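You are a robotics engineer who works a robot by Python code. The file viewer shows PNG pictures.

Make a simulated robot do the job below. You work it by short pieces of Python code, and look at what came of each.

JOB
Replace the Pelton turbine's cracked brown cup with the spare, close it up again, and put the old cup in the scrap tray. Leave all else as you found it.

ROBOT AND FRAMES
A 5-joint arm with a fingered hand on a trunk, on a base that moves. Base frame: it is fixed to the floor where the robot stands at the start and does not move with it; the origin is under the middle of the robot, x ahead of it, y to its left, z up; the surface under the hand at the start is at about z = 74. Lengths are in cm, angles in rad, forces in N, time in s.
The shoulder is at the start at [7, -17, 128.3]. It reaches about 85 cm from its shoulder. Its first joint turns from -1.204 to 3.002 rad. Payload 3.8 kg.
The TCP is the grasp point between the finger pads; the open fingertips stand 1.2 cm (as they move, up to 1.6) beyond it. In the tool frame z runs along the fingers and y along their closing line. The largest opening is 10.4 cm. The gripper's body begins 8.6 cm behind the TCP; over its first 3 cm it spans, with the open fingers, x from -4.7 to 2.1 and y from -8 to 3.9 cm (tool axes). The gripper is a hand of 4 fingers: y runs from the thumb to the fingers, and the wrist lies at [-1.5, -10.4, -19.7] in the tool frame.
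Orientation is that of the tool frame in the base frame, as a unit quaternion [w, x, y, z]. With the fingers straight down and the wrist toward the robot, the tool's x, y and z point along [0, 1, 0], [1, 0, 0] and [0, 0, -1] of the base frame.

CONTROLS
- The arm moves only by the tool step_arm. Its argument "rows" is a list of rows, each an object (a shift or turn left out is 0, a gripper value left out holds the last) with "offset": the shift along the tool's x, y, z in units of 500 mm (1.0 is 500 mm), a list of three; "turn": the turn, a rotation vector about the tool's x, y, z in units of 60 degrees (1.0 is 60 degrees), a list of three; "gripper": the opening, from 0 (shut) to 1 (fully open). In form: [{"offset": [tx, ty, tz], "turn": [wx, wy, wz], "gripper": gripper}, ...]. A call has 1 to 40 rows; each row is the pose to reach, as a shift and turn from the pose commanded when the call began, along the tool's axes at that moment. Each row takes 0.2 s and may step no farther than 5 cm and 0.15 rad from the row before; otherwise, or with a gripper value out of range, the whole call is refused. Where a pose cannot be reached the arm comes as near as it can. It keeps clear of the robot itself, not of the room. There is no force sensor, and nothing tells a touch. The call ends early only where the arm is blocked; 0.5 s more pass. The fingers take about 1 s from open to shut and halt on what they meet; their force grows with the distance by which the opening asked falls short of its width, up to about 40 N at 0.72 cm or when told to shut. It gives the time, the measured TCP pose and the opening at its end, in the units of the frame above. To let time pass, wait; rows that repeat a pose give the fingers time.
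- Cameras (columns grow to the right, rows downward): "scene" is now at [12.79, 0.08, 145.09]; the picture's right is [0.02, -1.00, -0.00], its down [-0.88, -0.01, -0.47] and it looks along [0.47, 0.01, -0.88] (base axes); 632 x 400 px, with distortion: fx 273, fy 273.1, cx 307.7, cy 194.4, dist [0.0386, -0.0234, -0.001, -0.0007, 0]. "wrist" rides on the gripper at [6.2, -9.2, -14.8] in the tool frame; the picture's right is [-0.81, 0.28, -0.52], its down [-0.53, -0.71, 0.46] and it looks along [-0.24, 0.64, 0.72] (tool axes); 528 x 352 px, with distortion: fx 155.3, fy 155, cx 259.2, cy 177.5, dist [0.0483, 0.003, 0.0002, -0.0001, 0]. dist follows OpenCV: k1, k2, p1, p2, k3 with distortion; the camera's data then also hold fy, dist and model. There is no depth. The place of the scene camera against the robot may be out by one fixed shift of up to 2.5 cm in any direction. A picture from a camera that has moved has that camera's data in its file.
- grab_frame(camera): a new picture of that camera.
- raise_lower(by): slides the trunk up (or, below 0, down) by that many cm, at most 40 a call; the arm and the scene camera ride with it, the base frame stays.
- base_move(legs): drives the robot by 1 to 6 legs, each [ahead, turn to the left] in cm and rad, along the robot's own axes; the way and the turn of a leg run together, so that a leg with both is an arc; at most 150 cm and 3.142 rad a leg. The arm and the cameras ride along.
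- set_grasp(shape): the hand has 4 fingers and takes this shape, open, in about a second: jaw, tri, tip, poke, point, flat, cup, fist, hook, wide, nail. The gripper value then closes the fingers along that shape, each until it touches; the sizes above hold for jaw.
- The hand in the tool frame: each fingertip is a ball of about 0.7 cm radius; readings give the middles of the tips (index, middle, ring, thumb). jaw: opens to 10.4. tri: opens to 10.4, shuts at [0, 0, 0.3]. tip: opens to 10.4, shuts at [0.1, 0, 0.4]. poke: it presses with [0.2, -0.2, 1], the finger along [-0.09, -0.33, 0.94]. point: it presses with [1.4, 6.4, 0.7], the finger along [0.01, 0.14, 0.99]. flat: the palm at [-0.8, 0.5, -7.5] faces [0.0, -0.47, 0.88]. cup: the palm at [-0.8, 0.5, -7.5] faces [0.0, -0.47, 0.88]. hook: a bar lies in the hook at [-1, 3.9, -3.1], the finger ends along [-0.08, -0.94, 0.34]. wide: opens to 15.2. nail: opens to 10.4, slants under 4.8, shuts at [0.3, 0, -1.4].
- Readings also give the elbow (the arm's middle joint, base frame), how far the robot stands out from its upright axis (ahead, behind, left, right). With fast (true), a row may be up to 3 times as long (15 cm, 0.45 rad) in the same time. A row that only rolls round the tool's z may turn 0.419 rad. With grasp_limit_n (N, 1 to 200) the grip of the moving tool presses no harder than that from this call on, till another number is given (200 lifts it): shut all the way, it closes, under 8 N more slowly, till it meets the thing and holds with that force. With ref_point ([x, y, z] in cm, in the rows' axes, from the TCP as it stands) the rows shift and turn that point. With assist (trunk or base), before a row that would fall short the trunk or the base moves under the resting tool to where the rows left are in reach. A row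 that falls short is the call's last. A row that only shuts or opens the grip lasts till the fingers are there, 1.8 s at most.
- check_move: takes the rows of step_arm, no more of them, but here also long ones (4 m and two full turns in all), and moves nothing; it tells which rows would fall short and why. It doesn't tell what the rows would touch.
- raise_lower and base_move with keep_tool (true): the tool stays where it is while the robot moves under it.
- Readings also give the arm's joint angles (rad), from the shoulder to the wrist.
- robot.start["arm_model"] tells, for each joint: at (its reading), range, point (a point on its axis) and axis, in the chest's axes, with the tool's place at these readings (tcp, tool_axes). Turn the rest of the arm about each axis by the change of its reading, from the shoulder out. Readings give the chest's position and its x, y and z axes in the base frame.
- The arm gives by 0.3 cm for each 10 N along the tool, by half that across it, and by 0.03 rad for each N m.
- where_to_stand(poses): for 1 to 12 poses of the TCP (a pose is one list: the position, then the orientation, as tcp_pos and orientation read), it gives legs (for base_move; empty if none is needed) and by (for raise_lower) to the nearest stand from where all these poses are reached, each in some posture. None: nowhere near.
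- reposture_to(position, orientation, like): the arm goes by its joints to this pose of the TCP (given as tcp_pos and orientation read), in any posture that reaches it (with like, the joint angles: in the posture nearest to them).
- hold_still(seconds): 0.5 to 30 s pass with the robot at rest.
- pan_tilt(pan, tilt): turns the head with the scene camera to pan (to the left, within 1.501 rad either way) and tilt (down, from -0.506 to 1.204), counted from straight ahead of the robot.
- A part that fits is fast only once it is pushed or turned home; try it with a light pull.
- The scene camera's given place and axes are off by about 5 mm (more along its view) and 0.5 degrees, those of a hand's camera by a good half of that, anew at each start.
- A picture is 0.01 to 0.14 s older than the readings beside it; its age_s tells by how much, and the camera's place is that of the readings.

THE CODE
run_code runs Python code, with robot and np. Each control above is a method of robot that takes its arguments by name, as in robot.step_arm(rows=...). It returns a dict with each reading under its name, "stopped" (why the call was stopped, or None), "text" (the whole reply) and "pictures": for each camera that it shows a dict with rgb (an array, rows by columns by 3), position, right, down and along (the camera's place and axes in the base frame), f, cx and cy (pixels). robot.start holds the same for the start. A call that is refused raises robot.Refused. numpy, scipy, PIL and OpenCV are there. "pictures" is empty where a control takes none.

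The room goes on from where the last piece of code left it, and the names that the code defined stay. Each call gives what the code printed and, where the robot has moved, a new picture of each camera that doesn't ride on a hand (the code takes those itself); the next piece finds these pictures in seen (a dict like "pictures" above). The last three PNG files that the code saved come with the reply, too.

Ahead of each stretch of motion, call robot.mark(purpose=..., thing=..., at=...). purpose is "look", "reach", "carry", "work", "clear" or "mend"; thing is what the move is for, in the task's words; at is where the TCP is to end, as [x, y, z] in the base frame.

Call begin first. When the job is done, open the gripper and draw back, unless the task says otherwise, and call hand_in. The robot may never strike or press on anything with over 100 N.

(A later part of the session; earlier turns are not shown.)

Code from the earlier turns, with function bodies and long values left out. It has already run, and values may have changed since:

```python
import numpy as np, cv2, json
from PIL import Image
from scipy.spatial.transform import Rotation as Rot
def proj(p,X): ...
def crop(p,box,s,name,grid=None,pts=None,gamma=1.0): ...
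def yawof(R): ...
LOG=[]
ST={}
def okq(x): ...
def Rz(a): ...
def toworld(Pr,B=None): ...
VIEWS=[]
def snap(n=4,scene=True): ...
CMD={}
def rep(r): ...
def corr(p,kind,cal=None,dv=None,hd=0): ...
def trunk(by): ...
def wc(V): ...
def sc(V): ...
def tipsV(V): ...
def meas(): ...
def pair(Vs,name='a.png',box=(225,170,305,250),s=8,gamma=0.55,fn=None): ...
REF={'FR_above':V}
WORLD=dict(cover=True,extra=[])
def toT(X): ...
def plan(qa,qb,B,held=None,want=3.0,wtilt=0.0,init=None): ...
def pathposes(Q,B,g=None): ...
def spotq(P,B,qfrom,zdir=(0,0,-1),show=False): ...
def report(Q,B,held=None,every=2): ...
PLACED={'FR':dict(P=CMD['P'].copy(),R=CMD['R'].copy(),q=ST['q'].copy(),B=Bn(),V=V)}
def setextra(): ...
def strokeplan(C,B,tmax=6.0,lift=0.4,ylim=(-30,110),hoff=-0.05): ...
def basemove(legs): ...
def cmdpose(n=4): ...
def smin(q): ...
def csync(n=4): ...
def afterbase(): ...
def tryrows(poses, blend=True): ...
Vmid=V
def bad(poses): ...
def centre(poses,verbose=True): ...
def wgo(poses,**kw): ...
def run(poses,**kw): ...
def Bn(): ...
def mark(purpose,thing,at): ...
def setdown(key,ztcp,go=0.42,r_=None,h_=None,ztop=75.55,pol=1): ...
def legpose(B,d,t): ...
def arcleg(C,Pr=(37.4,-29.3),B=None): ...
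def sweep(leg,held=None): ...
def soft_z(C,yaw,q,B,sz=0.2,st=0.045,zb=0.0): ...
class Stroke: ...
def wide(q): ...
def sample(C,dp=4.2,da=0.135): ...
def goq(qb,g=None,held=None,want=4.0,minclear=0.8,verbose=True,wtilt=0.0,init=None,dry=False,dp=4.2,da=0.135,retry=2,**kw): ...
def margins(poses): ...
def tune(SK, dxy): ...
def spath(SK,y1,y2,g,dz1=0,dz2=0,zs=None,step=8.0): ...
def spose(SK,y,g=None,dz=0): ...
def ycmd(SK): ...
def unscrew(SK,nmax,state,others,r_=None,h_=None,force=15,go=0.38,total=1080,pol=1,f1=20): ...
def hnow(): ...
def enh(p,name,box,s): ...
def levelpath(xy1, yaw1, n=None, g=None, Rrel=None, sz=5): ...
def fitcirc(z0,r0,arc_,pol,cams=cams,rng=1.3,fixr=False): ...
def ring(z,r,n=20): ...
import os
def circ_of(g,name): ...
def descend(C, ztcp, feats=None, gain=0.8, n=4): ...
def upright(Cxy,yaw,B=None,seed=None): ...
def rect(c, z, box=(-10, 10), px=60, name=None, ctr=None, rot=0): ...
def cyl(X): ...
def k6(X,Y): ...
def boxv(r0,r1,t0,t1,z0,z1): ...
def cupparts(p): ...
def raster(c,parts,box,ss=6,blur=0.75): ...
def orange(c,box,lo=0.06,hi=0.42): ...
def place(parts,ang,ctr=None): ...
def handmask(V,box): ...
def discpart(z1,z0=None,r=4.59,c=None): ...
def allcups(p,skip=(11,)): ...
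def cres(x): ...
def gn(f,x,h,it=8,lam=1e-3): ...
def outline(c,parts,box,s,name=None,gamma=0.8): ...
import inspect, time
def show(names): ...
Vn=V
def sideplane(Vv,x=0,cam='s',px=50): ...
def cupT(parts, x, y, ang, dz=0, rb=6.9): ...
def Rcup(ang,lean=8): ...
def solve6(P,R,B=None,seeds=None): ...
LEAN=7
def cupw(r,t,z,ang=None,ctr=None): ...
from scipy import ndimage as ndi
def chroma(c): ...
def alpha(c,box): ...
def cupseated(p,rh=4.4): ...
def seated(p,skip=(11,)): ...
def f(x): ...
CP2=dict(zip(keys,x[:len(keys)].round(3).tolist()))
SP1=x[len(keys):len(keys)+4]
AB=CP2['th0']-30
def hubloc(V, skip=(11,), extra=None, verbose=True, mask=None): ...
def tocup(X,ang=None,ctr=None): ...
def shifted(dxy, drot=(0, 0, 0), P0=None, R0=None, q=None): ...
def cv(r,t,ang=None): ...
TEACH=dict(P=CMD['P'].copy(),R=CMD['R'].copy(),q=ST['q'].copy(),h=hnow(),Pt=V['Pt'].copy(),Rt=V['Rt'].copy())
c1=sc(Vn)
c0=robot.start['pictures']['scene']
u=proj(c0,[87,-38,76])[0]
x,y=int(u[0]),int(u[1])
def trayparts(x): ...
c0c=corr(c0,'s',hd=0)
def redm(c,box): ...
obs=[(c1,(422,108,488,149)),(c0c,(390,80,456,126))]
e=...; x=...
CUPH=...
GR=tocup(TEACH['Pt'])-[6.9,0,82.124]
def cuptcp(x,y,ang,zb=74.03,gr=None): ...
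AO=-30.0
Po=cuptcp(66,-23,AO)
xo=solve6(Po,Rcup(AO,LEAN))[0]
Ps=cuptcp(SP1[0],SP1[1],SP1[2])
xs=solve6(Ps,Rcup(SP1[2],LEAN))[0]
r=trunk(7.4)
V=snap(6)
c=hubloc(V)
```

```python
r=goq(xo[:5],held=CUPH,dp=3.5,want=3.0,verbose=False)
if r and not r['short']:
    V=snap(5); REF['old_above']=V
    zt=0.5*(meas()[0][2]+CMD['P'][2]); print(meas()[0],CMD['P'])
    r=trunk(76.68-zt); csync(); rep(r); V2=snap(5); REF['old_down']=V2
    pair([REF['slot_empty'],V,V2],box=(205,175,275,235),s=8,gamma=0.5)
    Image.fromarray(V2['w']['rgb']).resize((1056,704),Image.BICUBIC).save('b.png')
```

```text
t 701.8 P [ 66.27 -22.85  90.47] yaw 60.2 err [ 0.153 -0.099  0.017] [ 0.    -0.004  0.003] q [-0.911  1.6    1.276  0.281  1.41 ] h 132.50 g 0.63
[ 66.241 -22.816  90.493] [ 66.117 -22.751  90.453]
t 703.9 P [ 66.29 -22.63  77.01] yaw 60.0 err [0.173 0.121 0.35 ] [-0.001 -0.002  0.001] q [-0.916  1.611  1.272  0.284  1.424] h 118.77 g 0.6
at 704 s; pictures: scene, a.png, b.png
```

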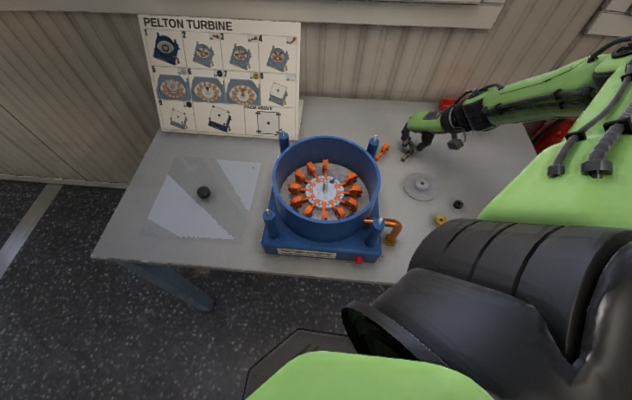

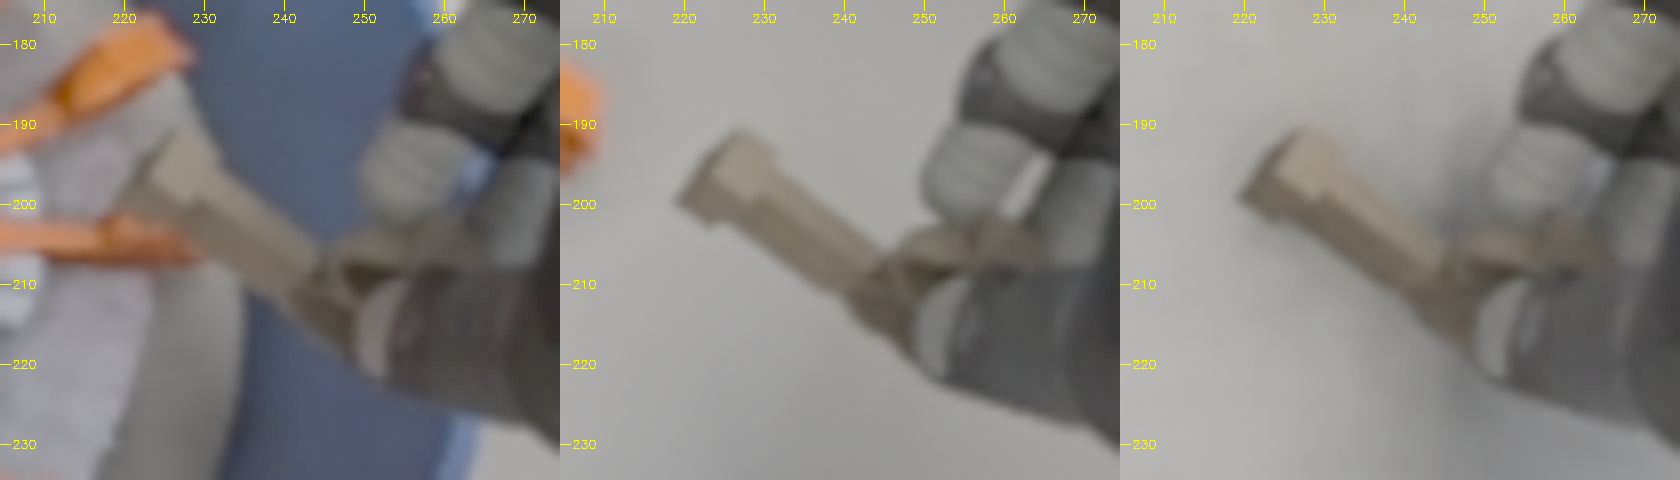

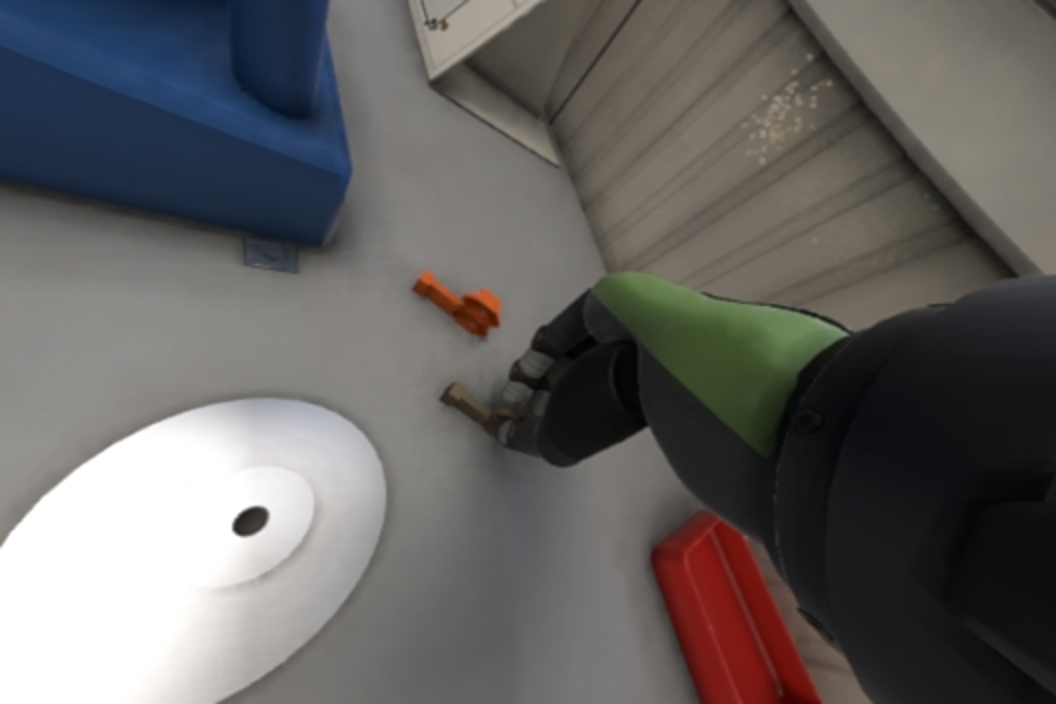

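```python
mark('clear','cracked brown cup',CMD['P']+[0,0,3.4])
r=wgo([(CMD['P'],CMD['R'],0.27)]); rep(r)
V=snap(6); REF['old_free']=V; c=wc(V)
def fitcup(c,x0,free=(0,1,2),V=None,P=None,pad=7):
    P=cupparts(CP2) if P is None else P; x0=np.array(x0,float); uv=proj(c,np.vstack(cupT(P,*x0))); H,W=c['rgb'].shape[:2]
    box=(max(0,int(uv[:,0].min())-pad),max(0,int(uv[:,1].min())-pad),min(W,int(uv[:,0].max())+pad+1),min(H,int(uv[:,1].max())+pad+1)); A=alpha(c,box); free=list(free)
    M=1 if V is None else handmask(dict(V,c=c),box)
    def f(y): x=x0.copy(); x[free]=y; return ((raster(c,cupT(P,*x),box)-A)*M).ravel()
    y,e=gn(f,x0[free],np.array([.04,.04,.4,.04])[free],10); x=x0.copy(); x[free]=y; return x,e,box
x,e,box=fitcup(c,SP1); print(x,e); x4,e4,_=fitcup(c,SP1,(0,1,2,3)); print(x4,e4)
outline(c,cupT(cupparts(CP2),*x)+cupT(cupparts(CP2),66.15,-22.9,-30,-8.07),(195,125,275,235),9,'a.png')
```

```text
t 705.3 P [ 66.06 -22.87  76.59] yaw 59.9 err [-0.11 -0.08 -0.06] [-0.     0.001 -0.001] q [-0.918  1.607  1.276  0.283  1.421] h 118.71 g 2.79
[ 64.972 -15.189 -31.438  -8.072] 33.43362
[ 64.672 -15.579 -32.099  -7.581] 27.677113
at 705 s; pictures: scene, a.png
```

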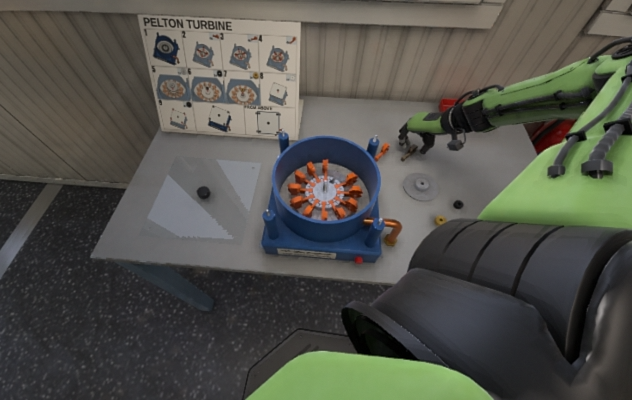

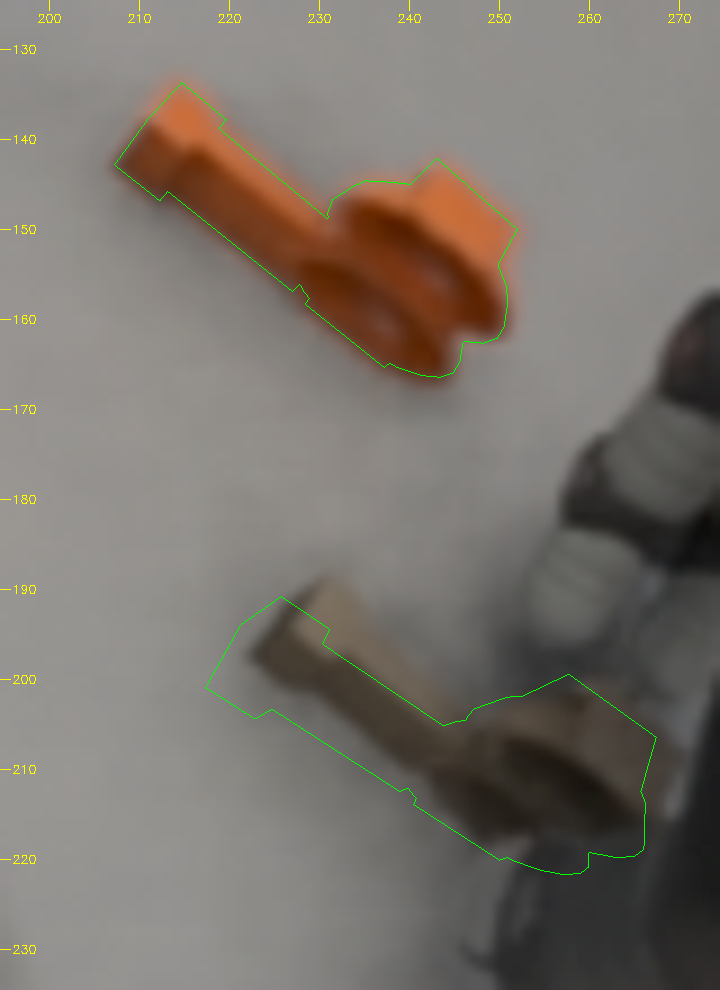

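```python
PLACED['old']=dict(P=CMD['P'].copy(),R=CMD['R'].copy(),q=ST['q'].copy(),B=Bn(),V=V,C=np.array([66.25,-22.85,77.3]),hh=1.2,rad=1.3); setextra()
CP3=dict(CP2,zb=81.87)
r=trunk(2.8); csync(); rep(r)
SP2=np.array([64.85,-15.35,-31.0,-7.84]); GR=np.array([-0.02,0.275,2.95])
Ps=cuptcp(*SP2[:3]); xs=solve6(Ps,Rcup(SP2[2],LEAN))[0]; print(Ps,xs)
mark('reach','spare cup',Ps)
r=goq(xs[:5],dp=3.5,want=1.5,minclear=0.5)
V=snap(6); REF['spare_above']=V; c=wc(V)
x,e,box=fitcup(c,SP2,P=cupparts(CP3),V=V); print(x,e); x4,e4,_=fitcup(c,SP2,(0,1,2,3),P=cupparts(CP3),V=V); print(x4,e4)
outline(c,cupT(cupparts(CP3),*x),(195,180,275,250),10,'a.png')
```

```text
t 706.3 P [ 66.15 -22.72  79.42] yaw 60.0 err [-0.02  0.07 -0.03] [-0.     0.003  0.001] q [-0.918  1.606  1.274  0.286  1.419] h 121.55 g 2.81
[ 64.974 -15.104  76.98 ] [ -0.919   1.747   1.466   0.082   1.575 116.999]
0 [ 66.1 -22.3  79.6] tilt 7 yaw 60 [-0.92  1.61  1.29  0.27  1.43] clear 1.6 (2)
4 [ 65.2 -16.4  81. ] tilt 7 yaw 59 [-0.92  1.72  1.43  0.12  1.55] clear 2.6 (0)
6 [ 65.  -15.1  81.4] tilt 7 yaw 59 [-0.92  1.75  1.47  0.08  1.58] clear 3.0 (0)
t 708.3 P [ 64.95 -15.19  81.48] yaw 59.2 err [-0.024 -0.086  0.049] [-0.004  0.005  0.003] q [-0.923  1.752  1.466  0.082  1.58 ] h 121.57 g 2.81
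[ 64.861 -15.425 -31.246  -7.84 ] 19.512262
[ 64.882 -15.409 -31.252  -7.895] 19.464643
at 708 s; pictures: scene, a.png
```

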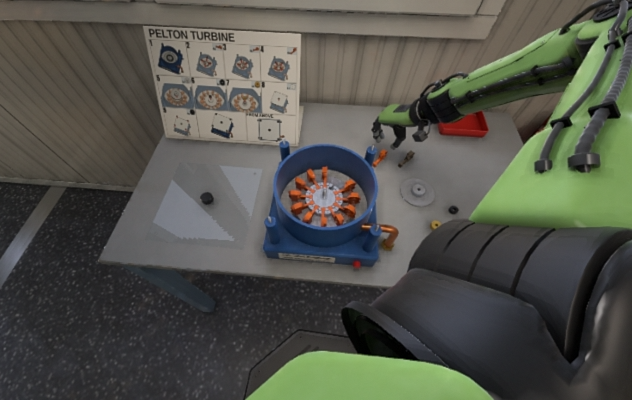

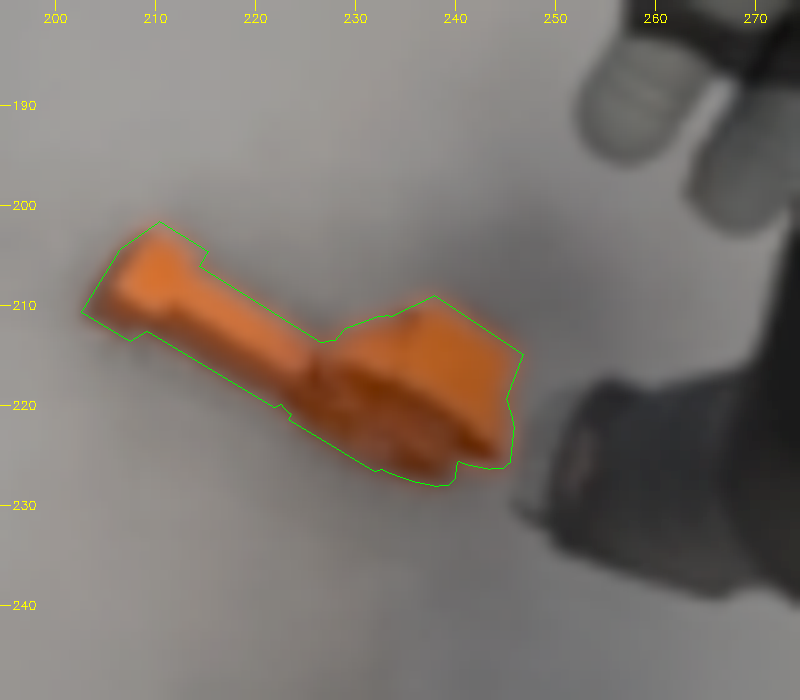

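```python
_F=[([0,1,3,2],0),([4,5,7,6],1),([0,1,5,4],2),([2,3,7,6],3),([0,2,6,4],4),([1,3,7,5],5)]  # -r,+r,-t,+t,bottom,top
def render(c,groups,box,ss=6):
    # groups: list of (parts, label base); returns a label image
    x0,y0,x1,y1=box; M=np.zeros(((y1-y0)*ss,(x1-x0)*ss),np.uint8); cam=np.array(c['position'])
    for P,base in groups:
        ctr=P[2].mean(0); rdir=P[0][4]-P[0][0]; rdir/=np.linalg.norm(rdir); dr=(cam-P[0].mean(0))@rdir
        order=[4 if P[3].mean(0)[2]>P[4].mean(0)[2] else 3, 3 if P[3].mean(0)[2]>P[4].mean(0)[2] else 4,2,1,0] if dr<0 else [0,1,4 if P[3].mean(0)[2]>P[4].mean(0)[2] else 3, 3 if P[3].mean(0)[2]>P[4].mean(0)[2] else 4,2]
        for i in order:
            X=P[i]; uv=np.round(((proj(c,X)-[x0,y0]+0.5)*ss-0.5)*16).astype(np.int32)
            if len(X)==8:
                m=X.mean(0)
                for idx,k in _F:
                    fc=X[idx].mean(0)
                    if (fc-m)@(cam-fc)>0: cv2.fillConvexPoly(M,uv[idx],int(base+(k+1 if i<2 else k+7)),cv2.LINE_8,4)
            else: cv2.fillConvexPoly(M,cv2.convexHull(uv),int(base+10+i),cv2.LINE_8,4)
    return M
def synth(c,groups,box,W=None,ss=6,full=False,labels=range(1,15),sig=(0.65,1.1)):
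    x0,y0,x1,y1=box; M=render(c,groups,box,ss); w,h=x1-x0,y1-y0
    L=[cv2.resize((M==k).astype(np.float32),(w,h),interpolation=cv2.INTER_AREA) for k in labels]; bg=1-sum(L)
    a=c['rgb'][y0:y1,x0:x1].astype(np.float32); Y=a@np.array([.299,.587,.114],np.float32); C=a[...,0]-Y
    xx,yy=np.meshgrid(np.linspace(-1,1,w,dtype=np.float32),np.linspace(-1,1,h,dtype=np.float32)); W=np.ones((h,w),np.float32) if W is None else W; out=[]; ims=[]
    for I,s in ((Y,sig[0]),(C,sig[1])):
        Bs=[cv2.GaussianBlur(k,(0,0),s) for k in L]; b=cv2.GaussianBlur(bg,(0,0),s)
        Bs+=[b*k for k in (1,xx,yy,xx*xx,xx*yy,yy*yy)]+[b*cv2.GaussianBlur(1-bg,(0,0),3.0)]
        A=np.array([(k*W).ravel() for k in Bs],np.float64).T; co=np.linalg.solve(A.T@A+1e-2*np.eye(A.shape[1]),A.T@(I*W).ravel()); out.append(A@co-(I*W).ravel()); ims.append(sum(k*v for k,v in zip(Bs,co)))
    return (np.concatenate(out),ims,(Y,C)) if full else np.concatenate(out)
def boxfor(c,P,pad=5):
    uv=proj(c,np.vstack(P)); H,W=c['rgb'].shape[:2]
    return (max(0,int(uv[:,0].min())-pad),max(0,int(uv[:,1].min())-pad),min(W,int(uv[:,0].max())+pad+2),min(H,int(uv[:,1].max())+pad+2))
def wmask(c,P,box,V=None,d=3):
    m=raster(c,P,box,2,0)>0; m=ndi.binary_dilation(m,iterations=d).astype(np.float32)
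    if V is not None: m*=handmask(dict(V,c=c),box)
    return m
obs=[]
for Vv in (REF['old_above'],REF['old_down'],REF['old_free'],REF['spare_above'],Vmid,REF['FR_above'],REF['cup_above']):
    c=wc(Vv); P=cupT(cupparts(CP3),*x); b=boxfor(c,P); obs.append((c,b,wmask(c,P,b,Vv)))
keys=[k for k in CP3 if k!='th0']
def unpack(z): return dict(CP3,**dict(zip(keys,z[:len(keys)]))),z[len(keys):len(keys)+2],z[len(keys)+2:].reshape(-1,2)
def f(z):
    p,(ang,dz),D=unpack(z); P=cupparts(p); out=[synth(c,[(cupT(P,d[0],d[1],ang,dz),0)],b,W) for (c,b,W),d in zip(obs,D)]
    return np.concatenate(out+[(D-D.mean(0)).ravel()*8/0.08,[(p['zt']-85.11)*1000,(p['b0']+p['b1']-13.774)*1000,(p['wr']-0.5)*100]])
z0=np.r_[[CP3[k] for k in keys],x[2],x[3],np.tile(x[:2],len(obs))]; h=np.r_[[0.04]*len(keys),.4,.04,[.04]*(2*len(obs))]
t=time.time(); z,e=gn(f,z0,h,10); p,(ang,dz),D=unpack(z); print(time.time()-t,e,{k:round(float(v),2) for k,v in p.items()},ang,dz,D); CP4=p
T=[]
for (c,b,W),d in list(zip(obs,D))[:5]:
    rs,ims,(Y,C)=synth(c,[(cupT(cupparts(p),d[0],d[1],ang,dz),0)],b,W,full=True); im=np.hstack([Y,ims[0],2*C+40,2*ims[1]+40]).clip(0,255).astype(np.uint8); T.append(cv2.resize(im,(1200,int(1200*im.shape[0]/im.shape[1])),interpolation=cv2.INTER_CUBIC))
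Image.fromarray(np.vstack(T)).save('a.png')
```

```text
24.850863695144653 306775.79514562554 {'th0': 9.52, 'r0': 2.71, 'r1': 3.44, 'wr': 0.49, 'ws': 0.23, 'zs': 83.46, 'zb': 82.17, 'b0': 6.06, 'b1': 7.71, 't0': -0.24, 't1': 0.88, 'zt': 85.11, 'ec': 6.82, 'ea': 1.56, 'et': -0.31, 'eb': 0.67, 'ez': 0.77} -30.307856412837285 -8.03004192839821 [[ 64.815 -15.353]
 [ 64.82  -15.379]
 [ 64.938 -15.348]
 [ 64.819 -15.432]
 [ 64.885 -15.37 ]
 [ 64.738 -15.395]
 [ 64.601 -15.395]]
at 708 s; pictures: a.png
```

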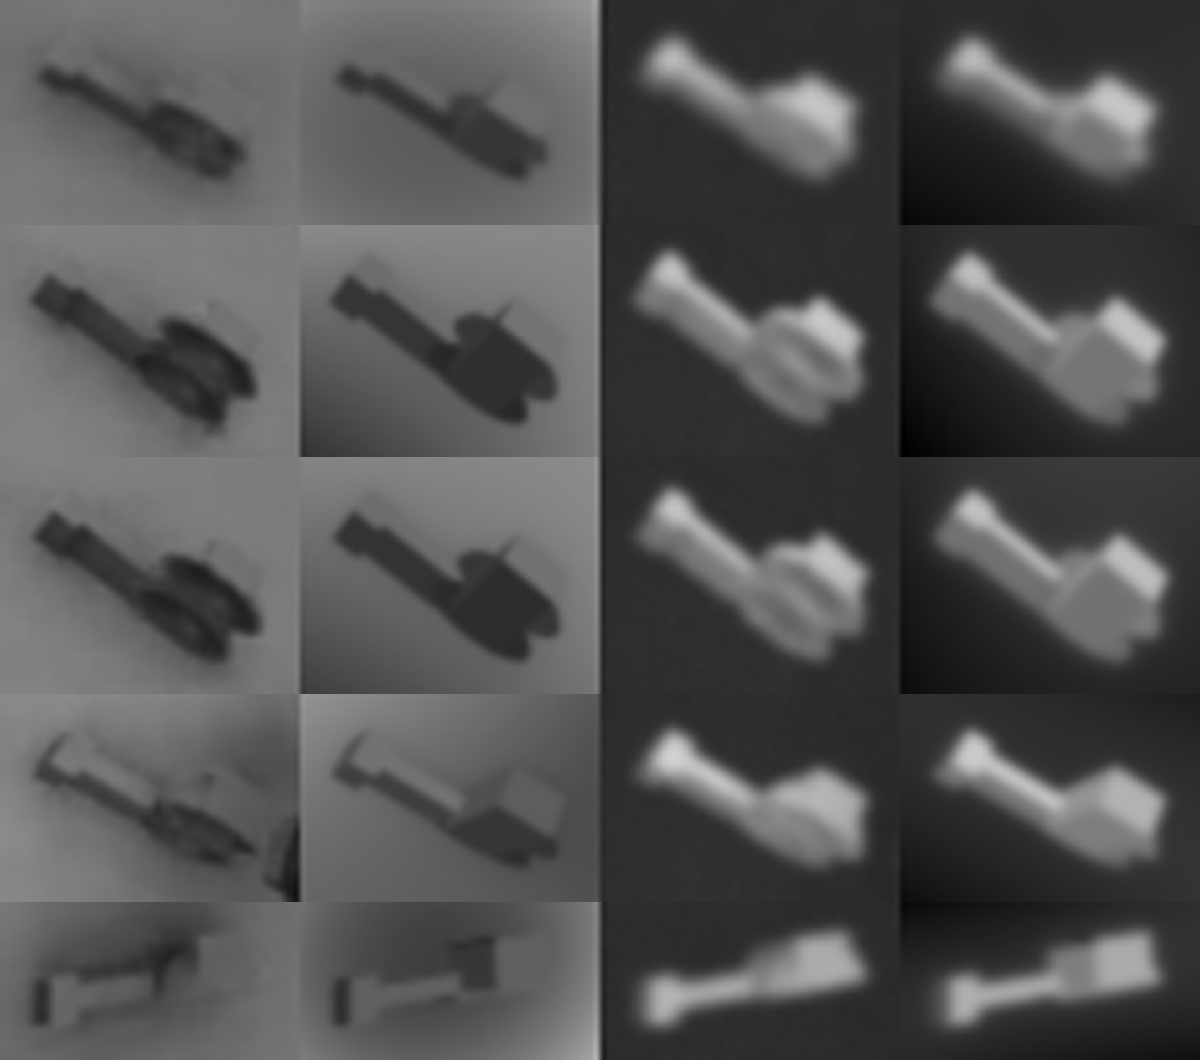

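```python
PP4=cupparts(CP4)
def poseT(P,x):
    # x=(x,y,ang,dz,roll about r,pitch about t) about the grip point
    Rr=Rz(np.radians(x[2]))@Rot.from_rotvec([np.radians(x[4]),np.radians(x[5]),0]).as_matrix(); o=np.array([6.9,0,84.5])
    return [(X-o)@Rr.T+[x[0],x[1],84.5+x[3]] for X in P]
def fitsyn(c,x0,free,V=None,P=None,W2=None,prior=None,it=10):
    P=PP4 if P is None else P; x0=np.r_[np.array(x0,float),0,0][:6]; b=boxfor(c,poseT(P,x0)); W=wmask(c,poseT(P,x0),b,V); free=list(free)
    if W2 is not None: W=W*W2(c,b)
    def f(y):
        x=x0.copy(); x[free]=y; r=synth(c,[(poseT(P,x),0)],b,W)
        return r if prior is None else np.r_[r,(y-x0[free])/np.array(prior)[free]*25]
    y,e=gn(f,x0[free],np.array([.03,.03,.4,.03,.5,.5])[free],it); x=x0.copy(); x[free]=y; return x,np.sqrt(e/W.sum()/2),b
r=trunk(76.9-0.5*(meas()[0][2]+CMD['P'][2])); csync(); rep(r)
V=snap(6); REF['spare_down']=V; c=wc(V)
x,e,b=fitsyn(c,[64.83,-15.39,-30.5,-8.03],(0,1,2),V); print(x,e)
x4,e4,b=fitsyn(c,x,(0,1,2,3),V); print(x4,e4)
print('TCP in cup frame',(V['P']-[x[0],x[1],85.11+x[3]])@Rz(np.radians(x[2])),'yaw diff',np.degrees(yawof(V['R']))-90-x[2])
# the old cup when it was gripped in its slot
Vg=REF['cup_grip']; xg,e,b=fitsyn(Vg['c'],[*cupw(6.9,0,0)[:2],AB,-0.1],(0,1,2),Vg); print(xg,e,tocup(np.r_[xg[:2],0]))
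pair([Vg,REF['old_above'],V],box=(205,175,275,235),s=8,gamma=0.5)
```

```text
t 709.5 P [ 64.89 -15.1   76.89] yaw 59.2 err [-0.084  0.004  0.026] [-0.002  0.004  0.003] q [-0.923  1.754  1.466  0.084  1.581] h 116.94 g 2.81
[ 64.84  -15.4   -29.976  -8.03    0.      0.   ] 6.2366901542883655
[ 65.224 -15.191 -30.03   -8.691   0.      0.   ] 6.012003472107081
TCP in cup frame [-0.106  0.285 -0.19 ] yaw diff -0.8411395429870829
[48.034 -3.588 -5.892 -0.1    0.     0.   ] 12.986436861683377 [6.632 1.087 0.   ]
at 709 s; pictures: scene, a.png
```

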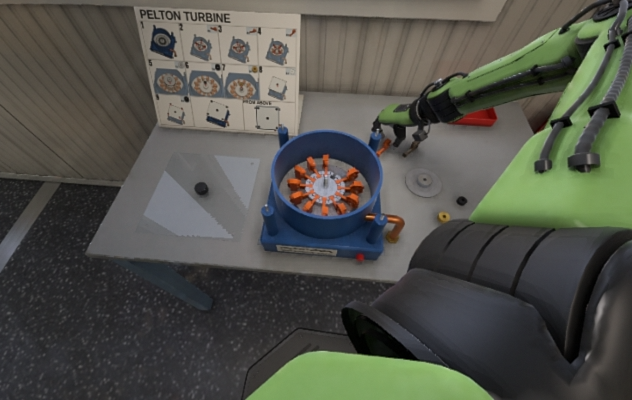

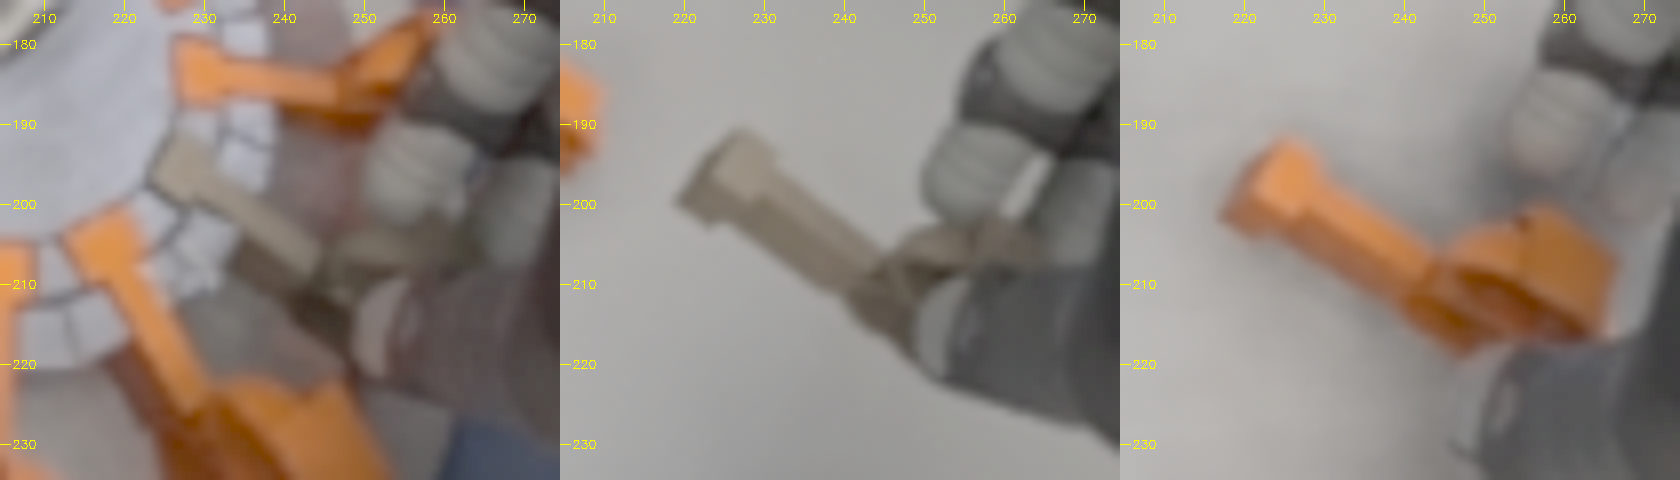

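```python
r=wgo([(CMD['P'],CMD['R'],0.0)],grasp_limit_n=12); rep(r); LOG[-1]['loaded']=True
V=snap(6); REF['spare_grip']=V; print(ST['tips'])
x,e,b=fitsyn(wc(V),[64.84,-15.4,-30.0,-8.03],(0,1,2),V); print(x,e)
print('TCP in cup frame',(V['P']-[x[0],x[1],85.11+x[3]])@Rz(np.radians(x[2])),'yaw diff',np.degrees(yawof(V['R']))-90-x[2])
mark('carry','spare cup',TEACH['P'])
WORLD['boxes']=[]
r=trunk(132.3-hnow()); csync(); rep(r)
V2=snap(6); REF['spare_up']=V2
pair([REF['old_above'],V,V2],box=(205,175,275,235),s=8,gamma=0.5)
goq(TEACH['q'],held=CUPH,dp=3.5,dry=True,want=3.0)
```

```text
t 710.8 P [ 64.94 -15.08  76.76] yaw 59.2 err [-0.018  0.03  -0.064] [-0.003  0.004  0.003] q [-0.923  1.752  1.466  0.084  1.578] h 116.94 g 0.88
[[ 0.9   1.29  0.37]
 [-0.88  1.07  0.4 ]
 [-2.46 -0.65 -5.67]
 [-0.01 -0.95  0.33]]
[ 64.676 -15.209 -35.785  -8.03    0.      0.   ] 5.625208099339912
TCP in cup frame [ 0.139  0.259 -0.32 ] yaw diff 4.96722001286831
t 713.1 P [ 64.96 -15.15  92.04] yaw 59.2 err [ 0.002 -0.04  -0.114] [-0.005  0.005  0.003] q [-0.923  1.751  1.47   0.08   1.578] h 132.22 g 0.72
0 [ 64.6 -14.7  92.2] tilt 7 yaw 59 [-0.92  1.75  1.48  0.07  1.58] clear 6.0 (14)
4 [61.6 -9.8 93.4] tilt 7 yaw 62 [-0.87  1.77  1.64 -0.05  1.57] clear 3.3 (14)
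8 [57.6 -5.4 95. ] tilt 8 yaw 65 [-0.82  1.79  1.82 -0.17  1.56] clear 3.0 (14)
12 [52.  -3.  95.4] tilt 7 yaw 68 [-0.82  1.81  2.01 -0.33  1.54] clear 3.1 (16)
16 [47.9 -4.5 93.5] tilt 7 yaw 69 [-0.9   1.82  2.11 -0.45  1.51] clear 3.2 (17)
NOT RUN 2.9836117520163152 17
at 713 s; pictures: scene, a.png
```

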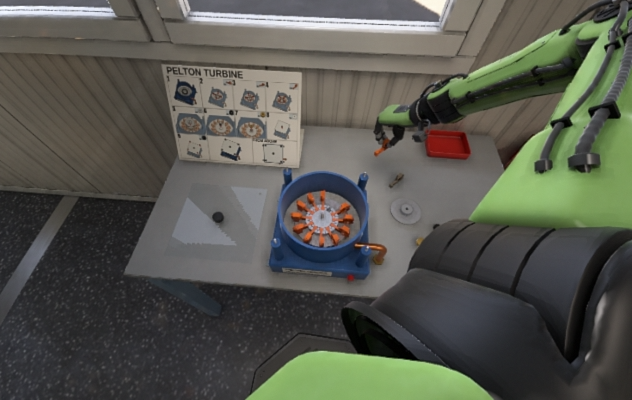

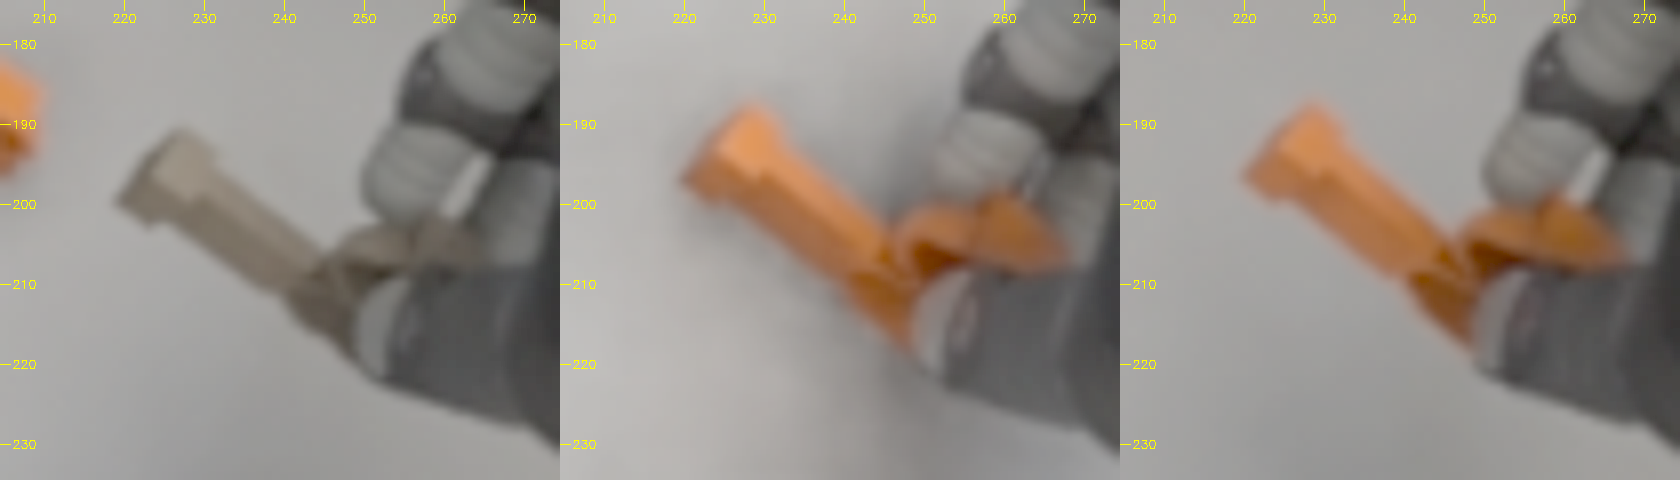

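```python
Vd,Vg,Vu=REF['spare_down'],REF['spare_grip'],REF['spare_up']
T=[]
for Vv in (REF['spare_above'],Vd,Vg,Vu):
    c=sc(Vv); u=proj(c,[63.5,-14.6,75.5+(15.28 if Vv is Vu else 0)])[0]; x_,y_=int(round(u[0])),int(round(u[1])); crop(c,(x_-18,y_-20,x_+18,y_+16),11,'_t.png',10,gamma=0.6); T.append(np.array(Image.open('_t.png')))
os.remove('_t.png'); Image.fromarray(np.hstack(T)).save('a.png')
def tipmask(V):
    def m(c,b):
        xx,yy=np.meshgrid(np.arange(b[0],b[2]),np.arange(b[1],b[3])); k=np.ones(xx.shape,bool); T=proj(c,tipsV(V)[[0,1,3]])
        k&=~((xx>248)&(yy>207.0)); k&=np.hypot(xx-256,yy-194)>7.5; k&=~((xx>262)&(yy<199+(xx-262)*1.2))
        return k.astype(np.float32)
    return m
for nm,Vv,dz in (('down',Vd,0),('grip',Vg,0),('up',Vu,Vu['P'][2]-Vg['P'][2])):
    c=wc(Vv); x0=[64.84,-15.4,-30,-8.03] if nm=='down' else [64.68,-15.21,-35.5,-8.03+dz]
    for free in ((0,1,2),(0,1,2,4),(0,1,2,4,5)):
        x,e,b=fitsyn(c,x0,free,Vv if nm=='down' else None,W2=None if nm=='down' else tipmask(Vv)); print(nm,free,x,round(e,2),'TCP',((Vv['P']-[x[0],x[1],85.11+x[3]])@Rz(np.radians(x[2]))).round(2))
rs,ims,(Y,C)=synth(c,[(poseT(PP4,x),0)],b,wmask(c,poseT(PP4,x),b)*tipmask(Vv)(c,b),full=True); im=np.vstack([np.hstack([Y,ims[0]]),np.hstack([2*C+40,2*ims[1]+40])]).clip(0,255).astype(np.uint8)
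Image.fromarray(cv2.resize(im,None,fx=10,fy=10,interpolation=cv2.INTER_CUBIC)).save('b.png')
```

```text
down (0, 1, 2) [ 64.833 -15.407 -30.247  -8.03    0.      0.   ] 6.24 TCP [-0.11  0.29 -0.19]
down (0, 1, 2, 4) [ 64.825 -15.417 -29.443  -8.03    2.292   0.   ] 6.18 TCP [-0.1   0.31 -0.19]
down (0, 1, 2, 4, 5) [ 64.837 -15.406 -29.488  -8.03    1.317   0.181] 6.16 TCP [-0.1   0.29 -0.19]
grip (0, 1, 2) [ 64.707 -15.137 -34.548  -8.03    0.      0.   ] 6.03 TCP [ 0.16  0.18 -0.32]
grip (0, 1, 2, 4) [ 64.727 -15.132 -35.03   -8.03   -2.116   0.   ] 6.03 TCP [ 0.14  0.16 -0.32]
grip (0, 1, 2, 4, 5) [ 64.718 -15.112 -36.243  -8.03   -2.371  -2.012] 5.95 TCP [ 0.16  0.16 -0.32]
up (0, 1, 2) [ 64.699 -15.251 -36.882   7.25    0.      0.   ] 5.43 TCP [ 0.15  0.24 -0.32]
up (0, 1, 2, 4) [ 64.807 -15.128 -36.458   7.25   -5.048   0.   ] 5.31 TCP [ 0.14  0.07 -0.32]
up (0, 1, 2, 4, 5) [ 64.683 -15.15  -39.933   7.25   -1.94   -5.216] 5.23 TCP [ 0.21  0.18 -0.32]
at 713 s; pictures: a.png, b.png
```

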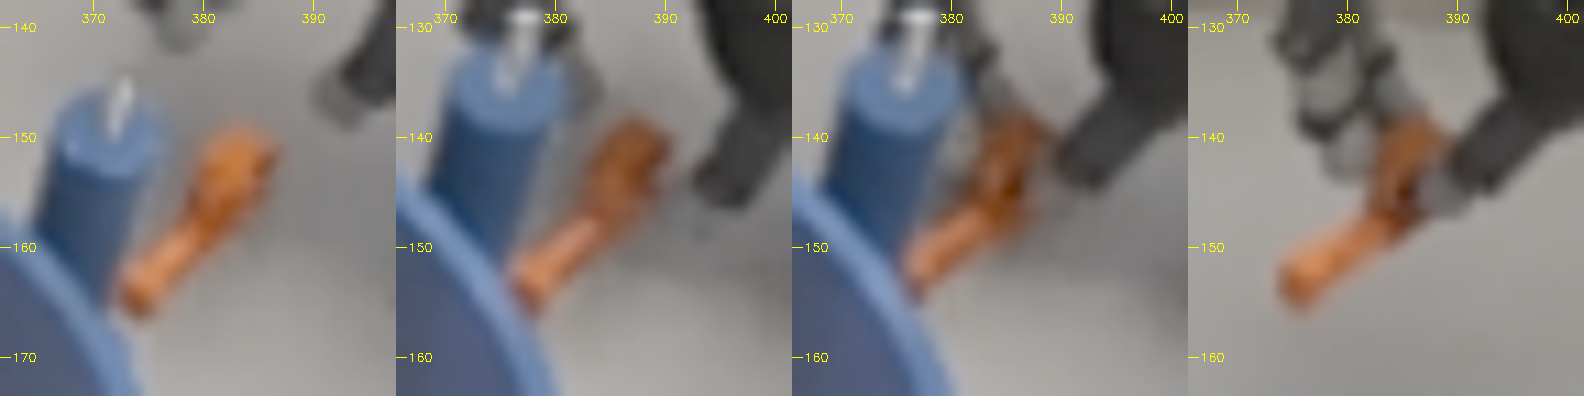

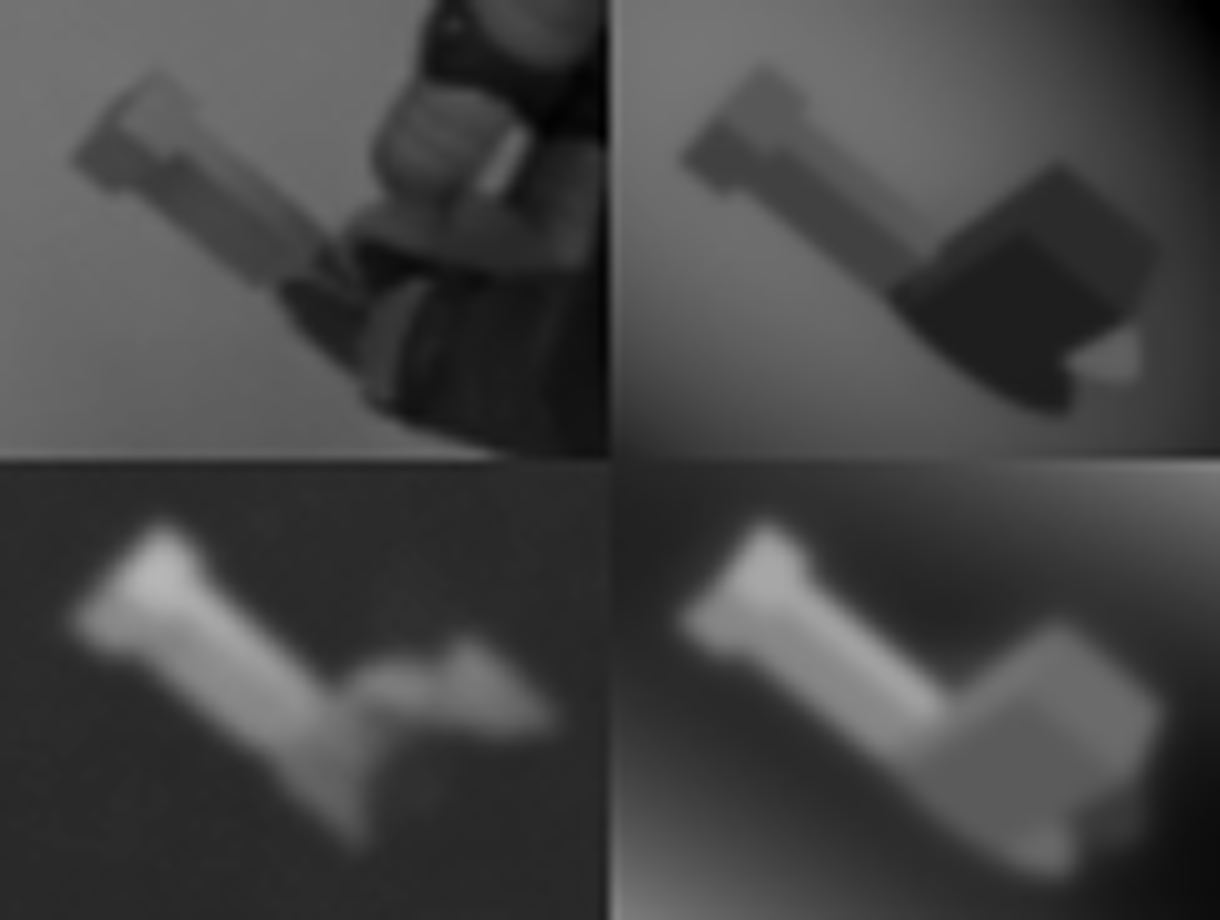

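```python
def stemmask(x0,rmax=4.95):
    def m(c,b):
        P=[boxv(CP4['r0'],rmax,-.5,.5,CP4['zb'],CP4['zs'])]; M=raster(c,poseT(P,np.r_[x0,0,0][:6]),b,2,0)>0; M=ndi.binary_dilation(M,iterations=3)
        Q=raster(c,poseT([boxv(rmax+0.25,9,-1,1.5,81.5,85.2)],np.r_[x0,0,0][:6]),b,2,0)>0
        return (M&~Q).astype(np.float32)
    return m
def rootof(x,r=3.1,t=0,z=None): return poseT([np.array([[r,t,CP4['zb'] if z is None else z]])],x)[0][0]
res={}
for nm,Vv,x0 in (('down',Vd,[64.84,-15.4,-30,-8.03]),('grip',Vg,[64.7,-15.2,-35.5,-8.03]),('up',Vu,[64.7,-15.25,-36,-8.03+Vu['P'][2]-Vg['P'][2]]),
     ('old down',REF['old_down'],[66.2,-22.9,-30,-8.03]),('old above',REF['old_above'],[66.2,-23.1,-30,-8.03+REF['old_above']['P'][2]-REF['old_down']['P'][2]])):
    c=wc(Vv); x=np.array(x0,float)
    for k in range(2): x,e,b=fitsyn(c,x,(0,1,2),None,W2=stemmask(x))
    x2,e2,b=fitsyn(c,x,(0,1,2,4),None,W2=stemmask(x)); res[nm]=x
    for y in (x,x2): print(nm,y.round(2),'root bottom in tool',((rootof(y)-Vv['P'])@Vv['R']).round(2),'stem',((rootof(y,4.4)-Vv['P'])@Vv['R']).round(2),'dyaw %.1f'%(np.degrees(yawof(Vv['R']))-90-y[2]))
Vt=REF['cup_grip']; print('taught root bottom in tool',((cupw(3.1,0,82.0)-Vt['Pt'])@Vt['Rt']).round(2),((cupw(4.4,0,82.0)-Vt['Pt'])@Vt['Rt']).round(2))
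```

```text
down [ 64.88 -15.43 -30.1   -8.03   0.     0.  ] root bottom in tool [ 3.95 -0.32  2.3 ] stem [ 2.66 -0.31  2.45] dyaw -0.7
down [ 64.86 -15.47 -30.46  -8.03   1.16   0.  ] root bottom in tool [ 3.94 -0.3   2.3 ] stem [ 2.65 -0.29  2.45] dyaw -0.4
grip [ 64.74 -15.21 -35.52  -8.03   0.     0.  ] root bottom in tool [4.18 0.11 2.14] stem [2.89 0.   2.29] dyaw 4.7
grip [ 64.74 -15.21 -35.52  -8.03   0.     0.  ] root bottom in tool [4.18 0.11 2.14] stem [2.89 0.   2.29] dyaw 4.7
up [ 64.73 -15.32 -37.71   7.25   0.     0.  ] root bottom in tool [4.17 0.2  2.13] stem [2.89 0.05 2.29] dyaw 6.9
up [ 64.77 -15.28 -37.86   7.25  -2.49   0.  ] root bottom in tool [4.17 0.17 2.13] stem [2.88 0.01 2.29] dyaw 7.0
old down [ 66.35 -22.89 -33.23  -8.03   0.     0.  ] root bottom in tool [3.95 0.02 2.4 ] stem [ 2.66 -0.05  2.56] dyaw 3.3
old down [ 66.35 -22.89 -33.23  -8.03   0.     0.  ] root bottom in tool [3.95 0.02 2.4 ] stem [ 2.66 -0.05  2.56] dyaw 3.3
old above [ 66.3  -22.94 -32.5    5.43   0.     0.  ] root bottom in tool [4.05 0.11 2.38] stem [2.76 0.05 2.54] dyaw 2.7
old above [ 66.3  -22.94 -32.5    5.43   0.     0.  ] root bottom in tool [4.05 0.11 2.38] stem [2.76 0.05 2.54] dyaw 2.7
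taught root bottom in tool [ 4.09 -0.3   2.33] [ 2.8  -0.29  2.49]
at 713 s; pictures: none, as the robot has not moved
```

```python
def wire(c,Ps,box,s,gamma=0.6,cols=((0,255,0),(0,200,255))):
    crop(c,box,s,'_t.png',10,gamma=gamma); a=np.array(Image.open('_t.png')); os.remove('_t.png'); x0,y0=box[:2]; cam=np.array(c['position'])
    for P,col in zip(Ps,cols):
        for X in P[:3]:
            uv=np.round(((proj(c,X)-[x0,y0]+.5)*s-.5)*16).astype(np.int32); m=X.mean(0)
            for idx,k in _F:
                fc=X[idx].mean(0)
                if (fc-m)@(cam-fc)>0: cv2.polylines(a,[uv[idx]],True,col,1,cv2.LINE_AA,4)
    return a
bx=(212,180,272,222); A=[]
A.append(wire(Vt['c'],[poseT(PP4,[*cupw(6.9,0,0)[:2],AB,-0.17,0,0])],bx,12))
A.append(wire(wc(REF['old_above']),[poseT(PP4,res['old above'])],bx,12))
A.append(wire(wc(Vg),[poseT(PP4,res['grip'])],bx,12)); A.append(wire(wc(Vu),[poseT(PP4,res['up'])],bx,12))
Image.fromarray(np.vstack([np.hstack(A[:2]),np.hstack(A[2:])])).save('a.png')
A=[wire(wc(v),[],bx,12) for v in (Vt,REF['old_above'],Vg,Vu)]
Image.fromarray(np.vstack([np.hstack(A[:2]),np.hstack(A[2:])])).save('b.png')
```

```text
at 713 s; pictures: a.png, b.png
```

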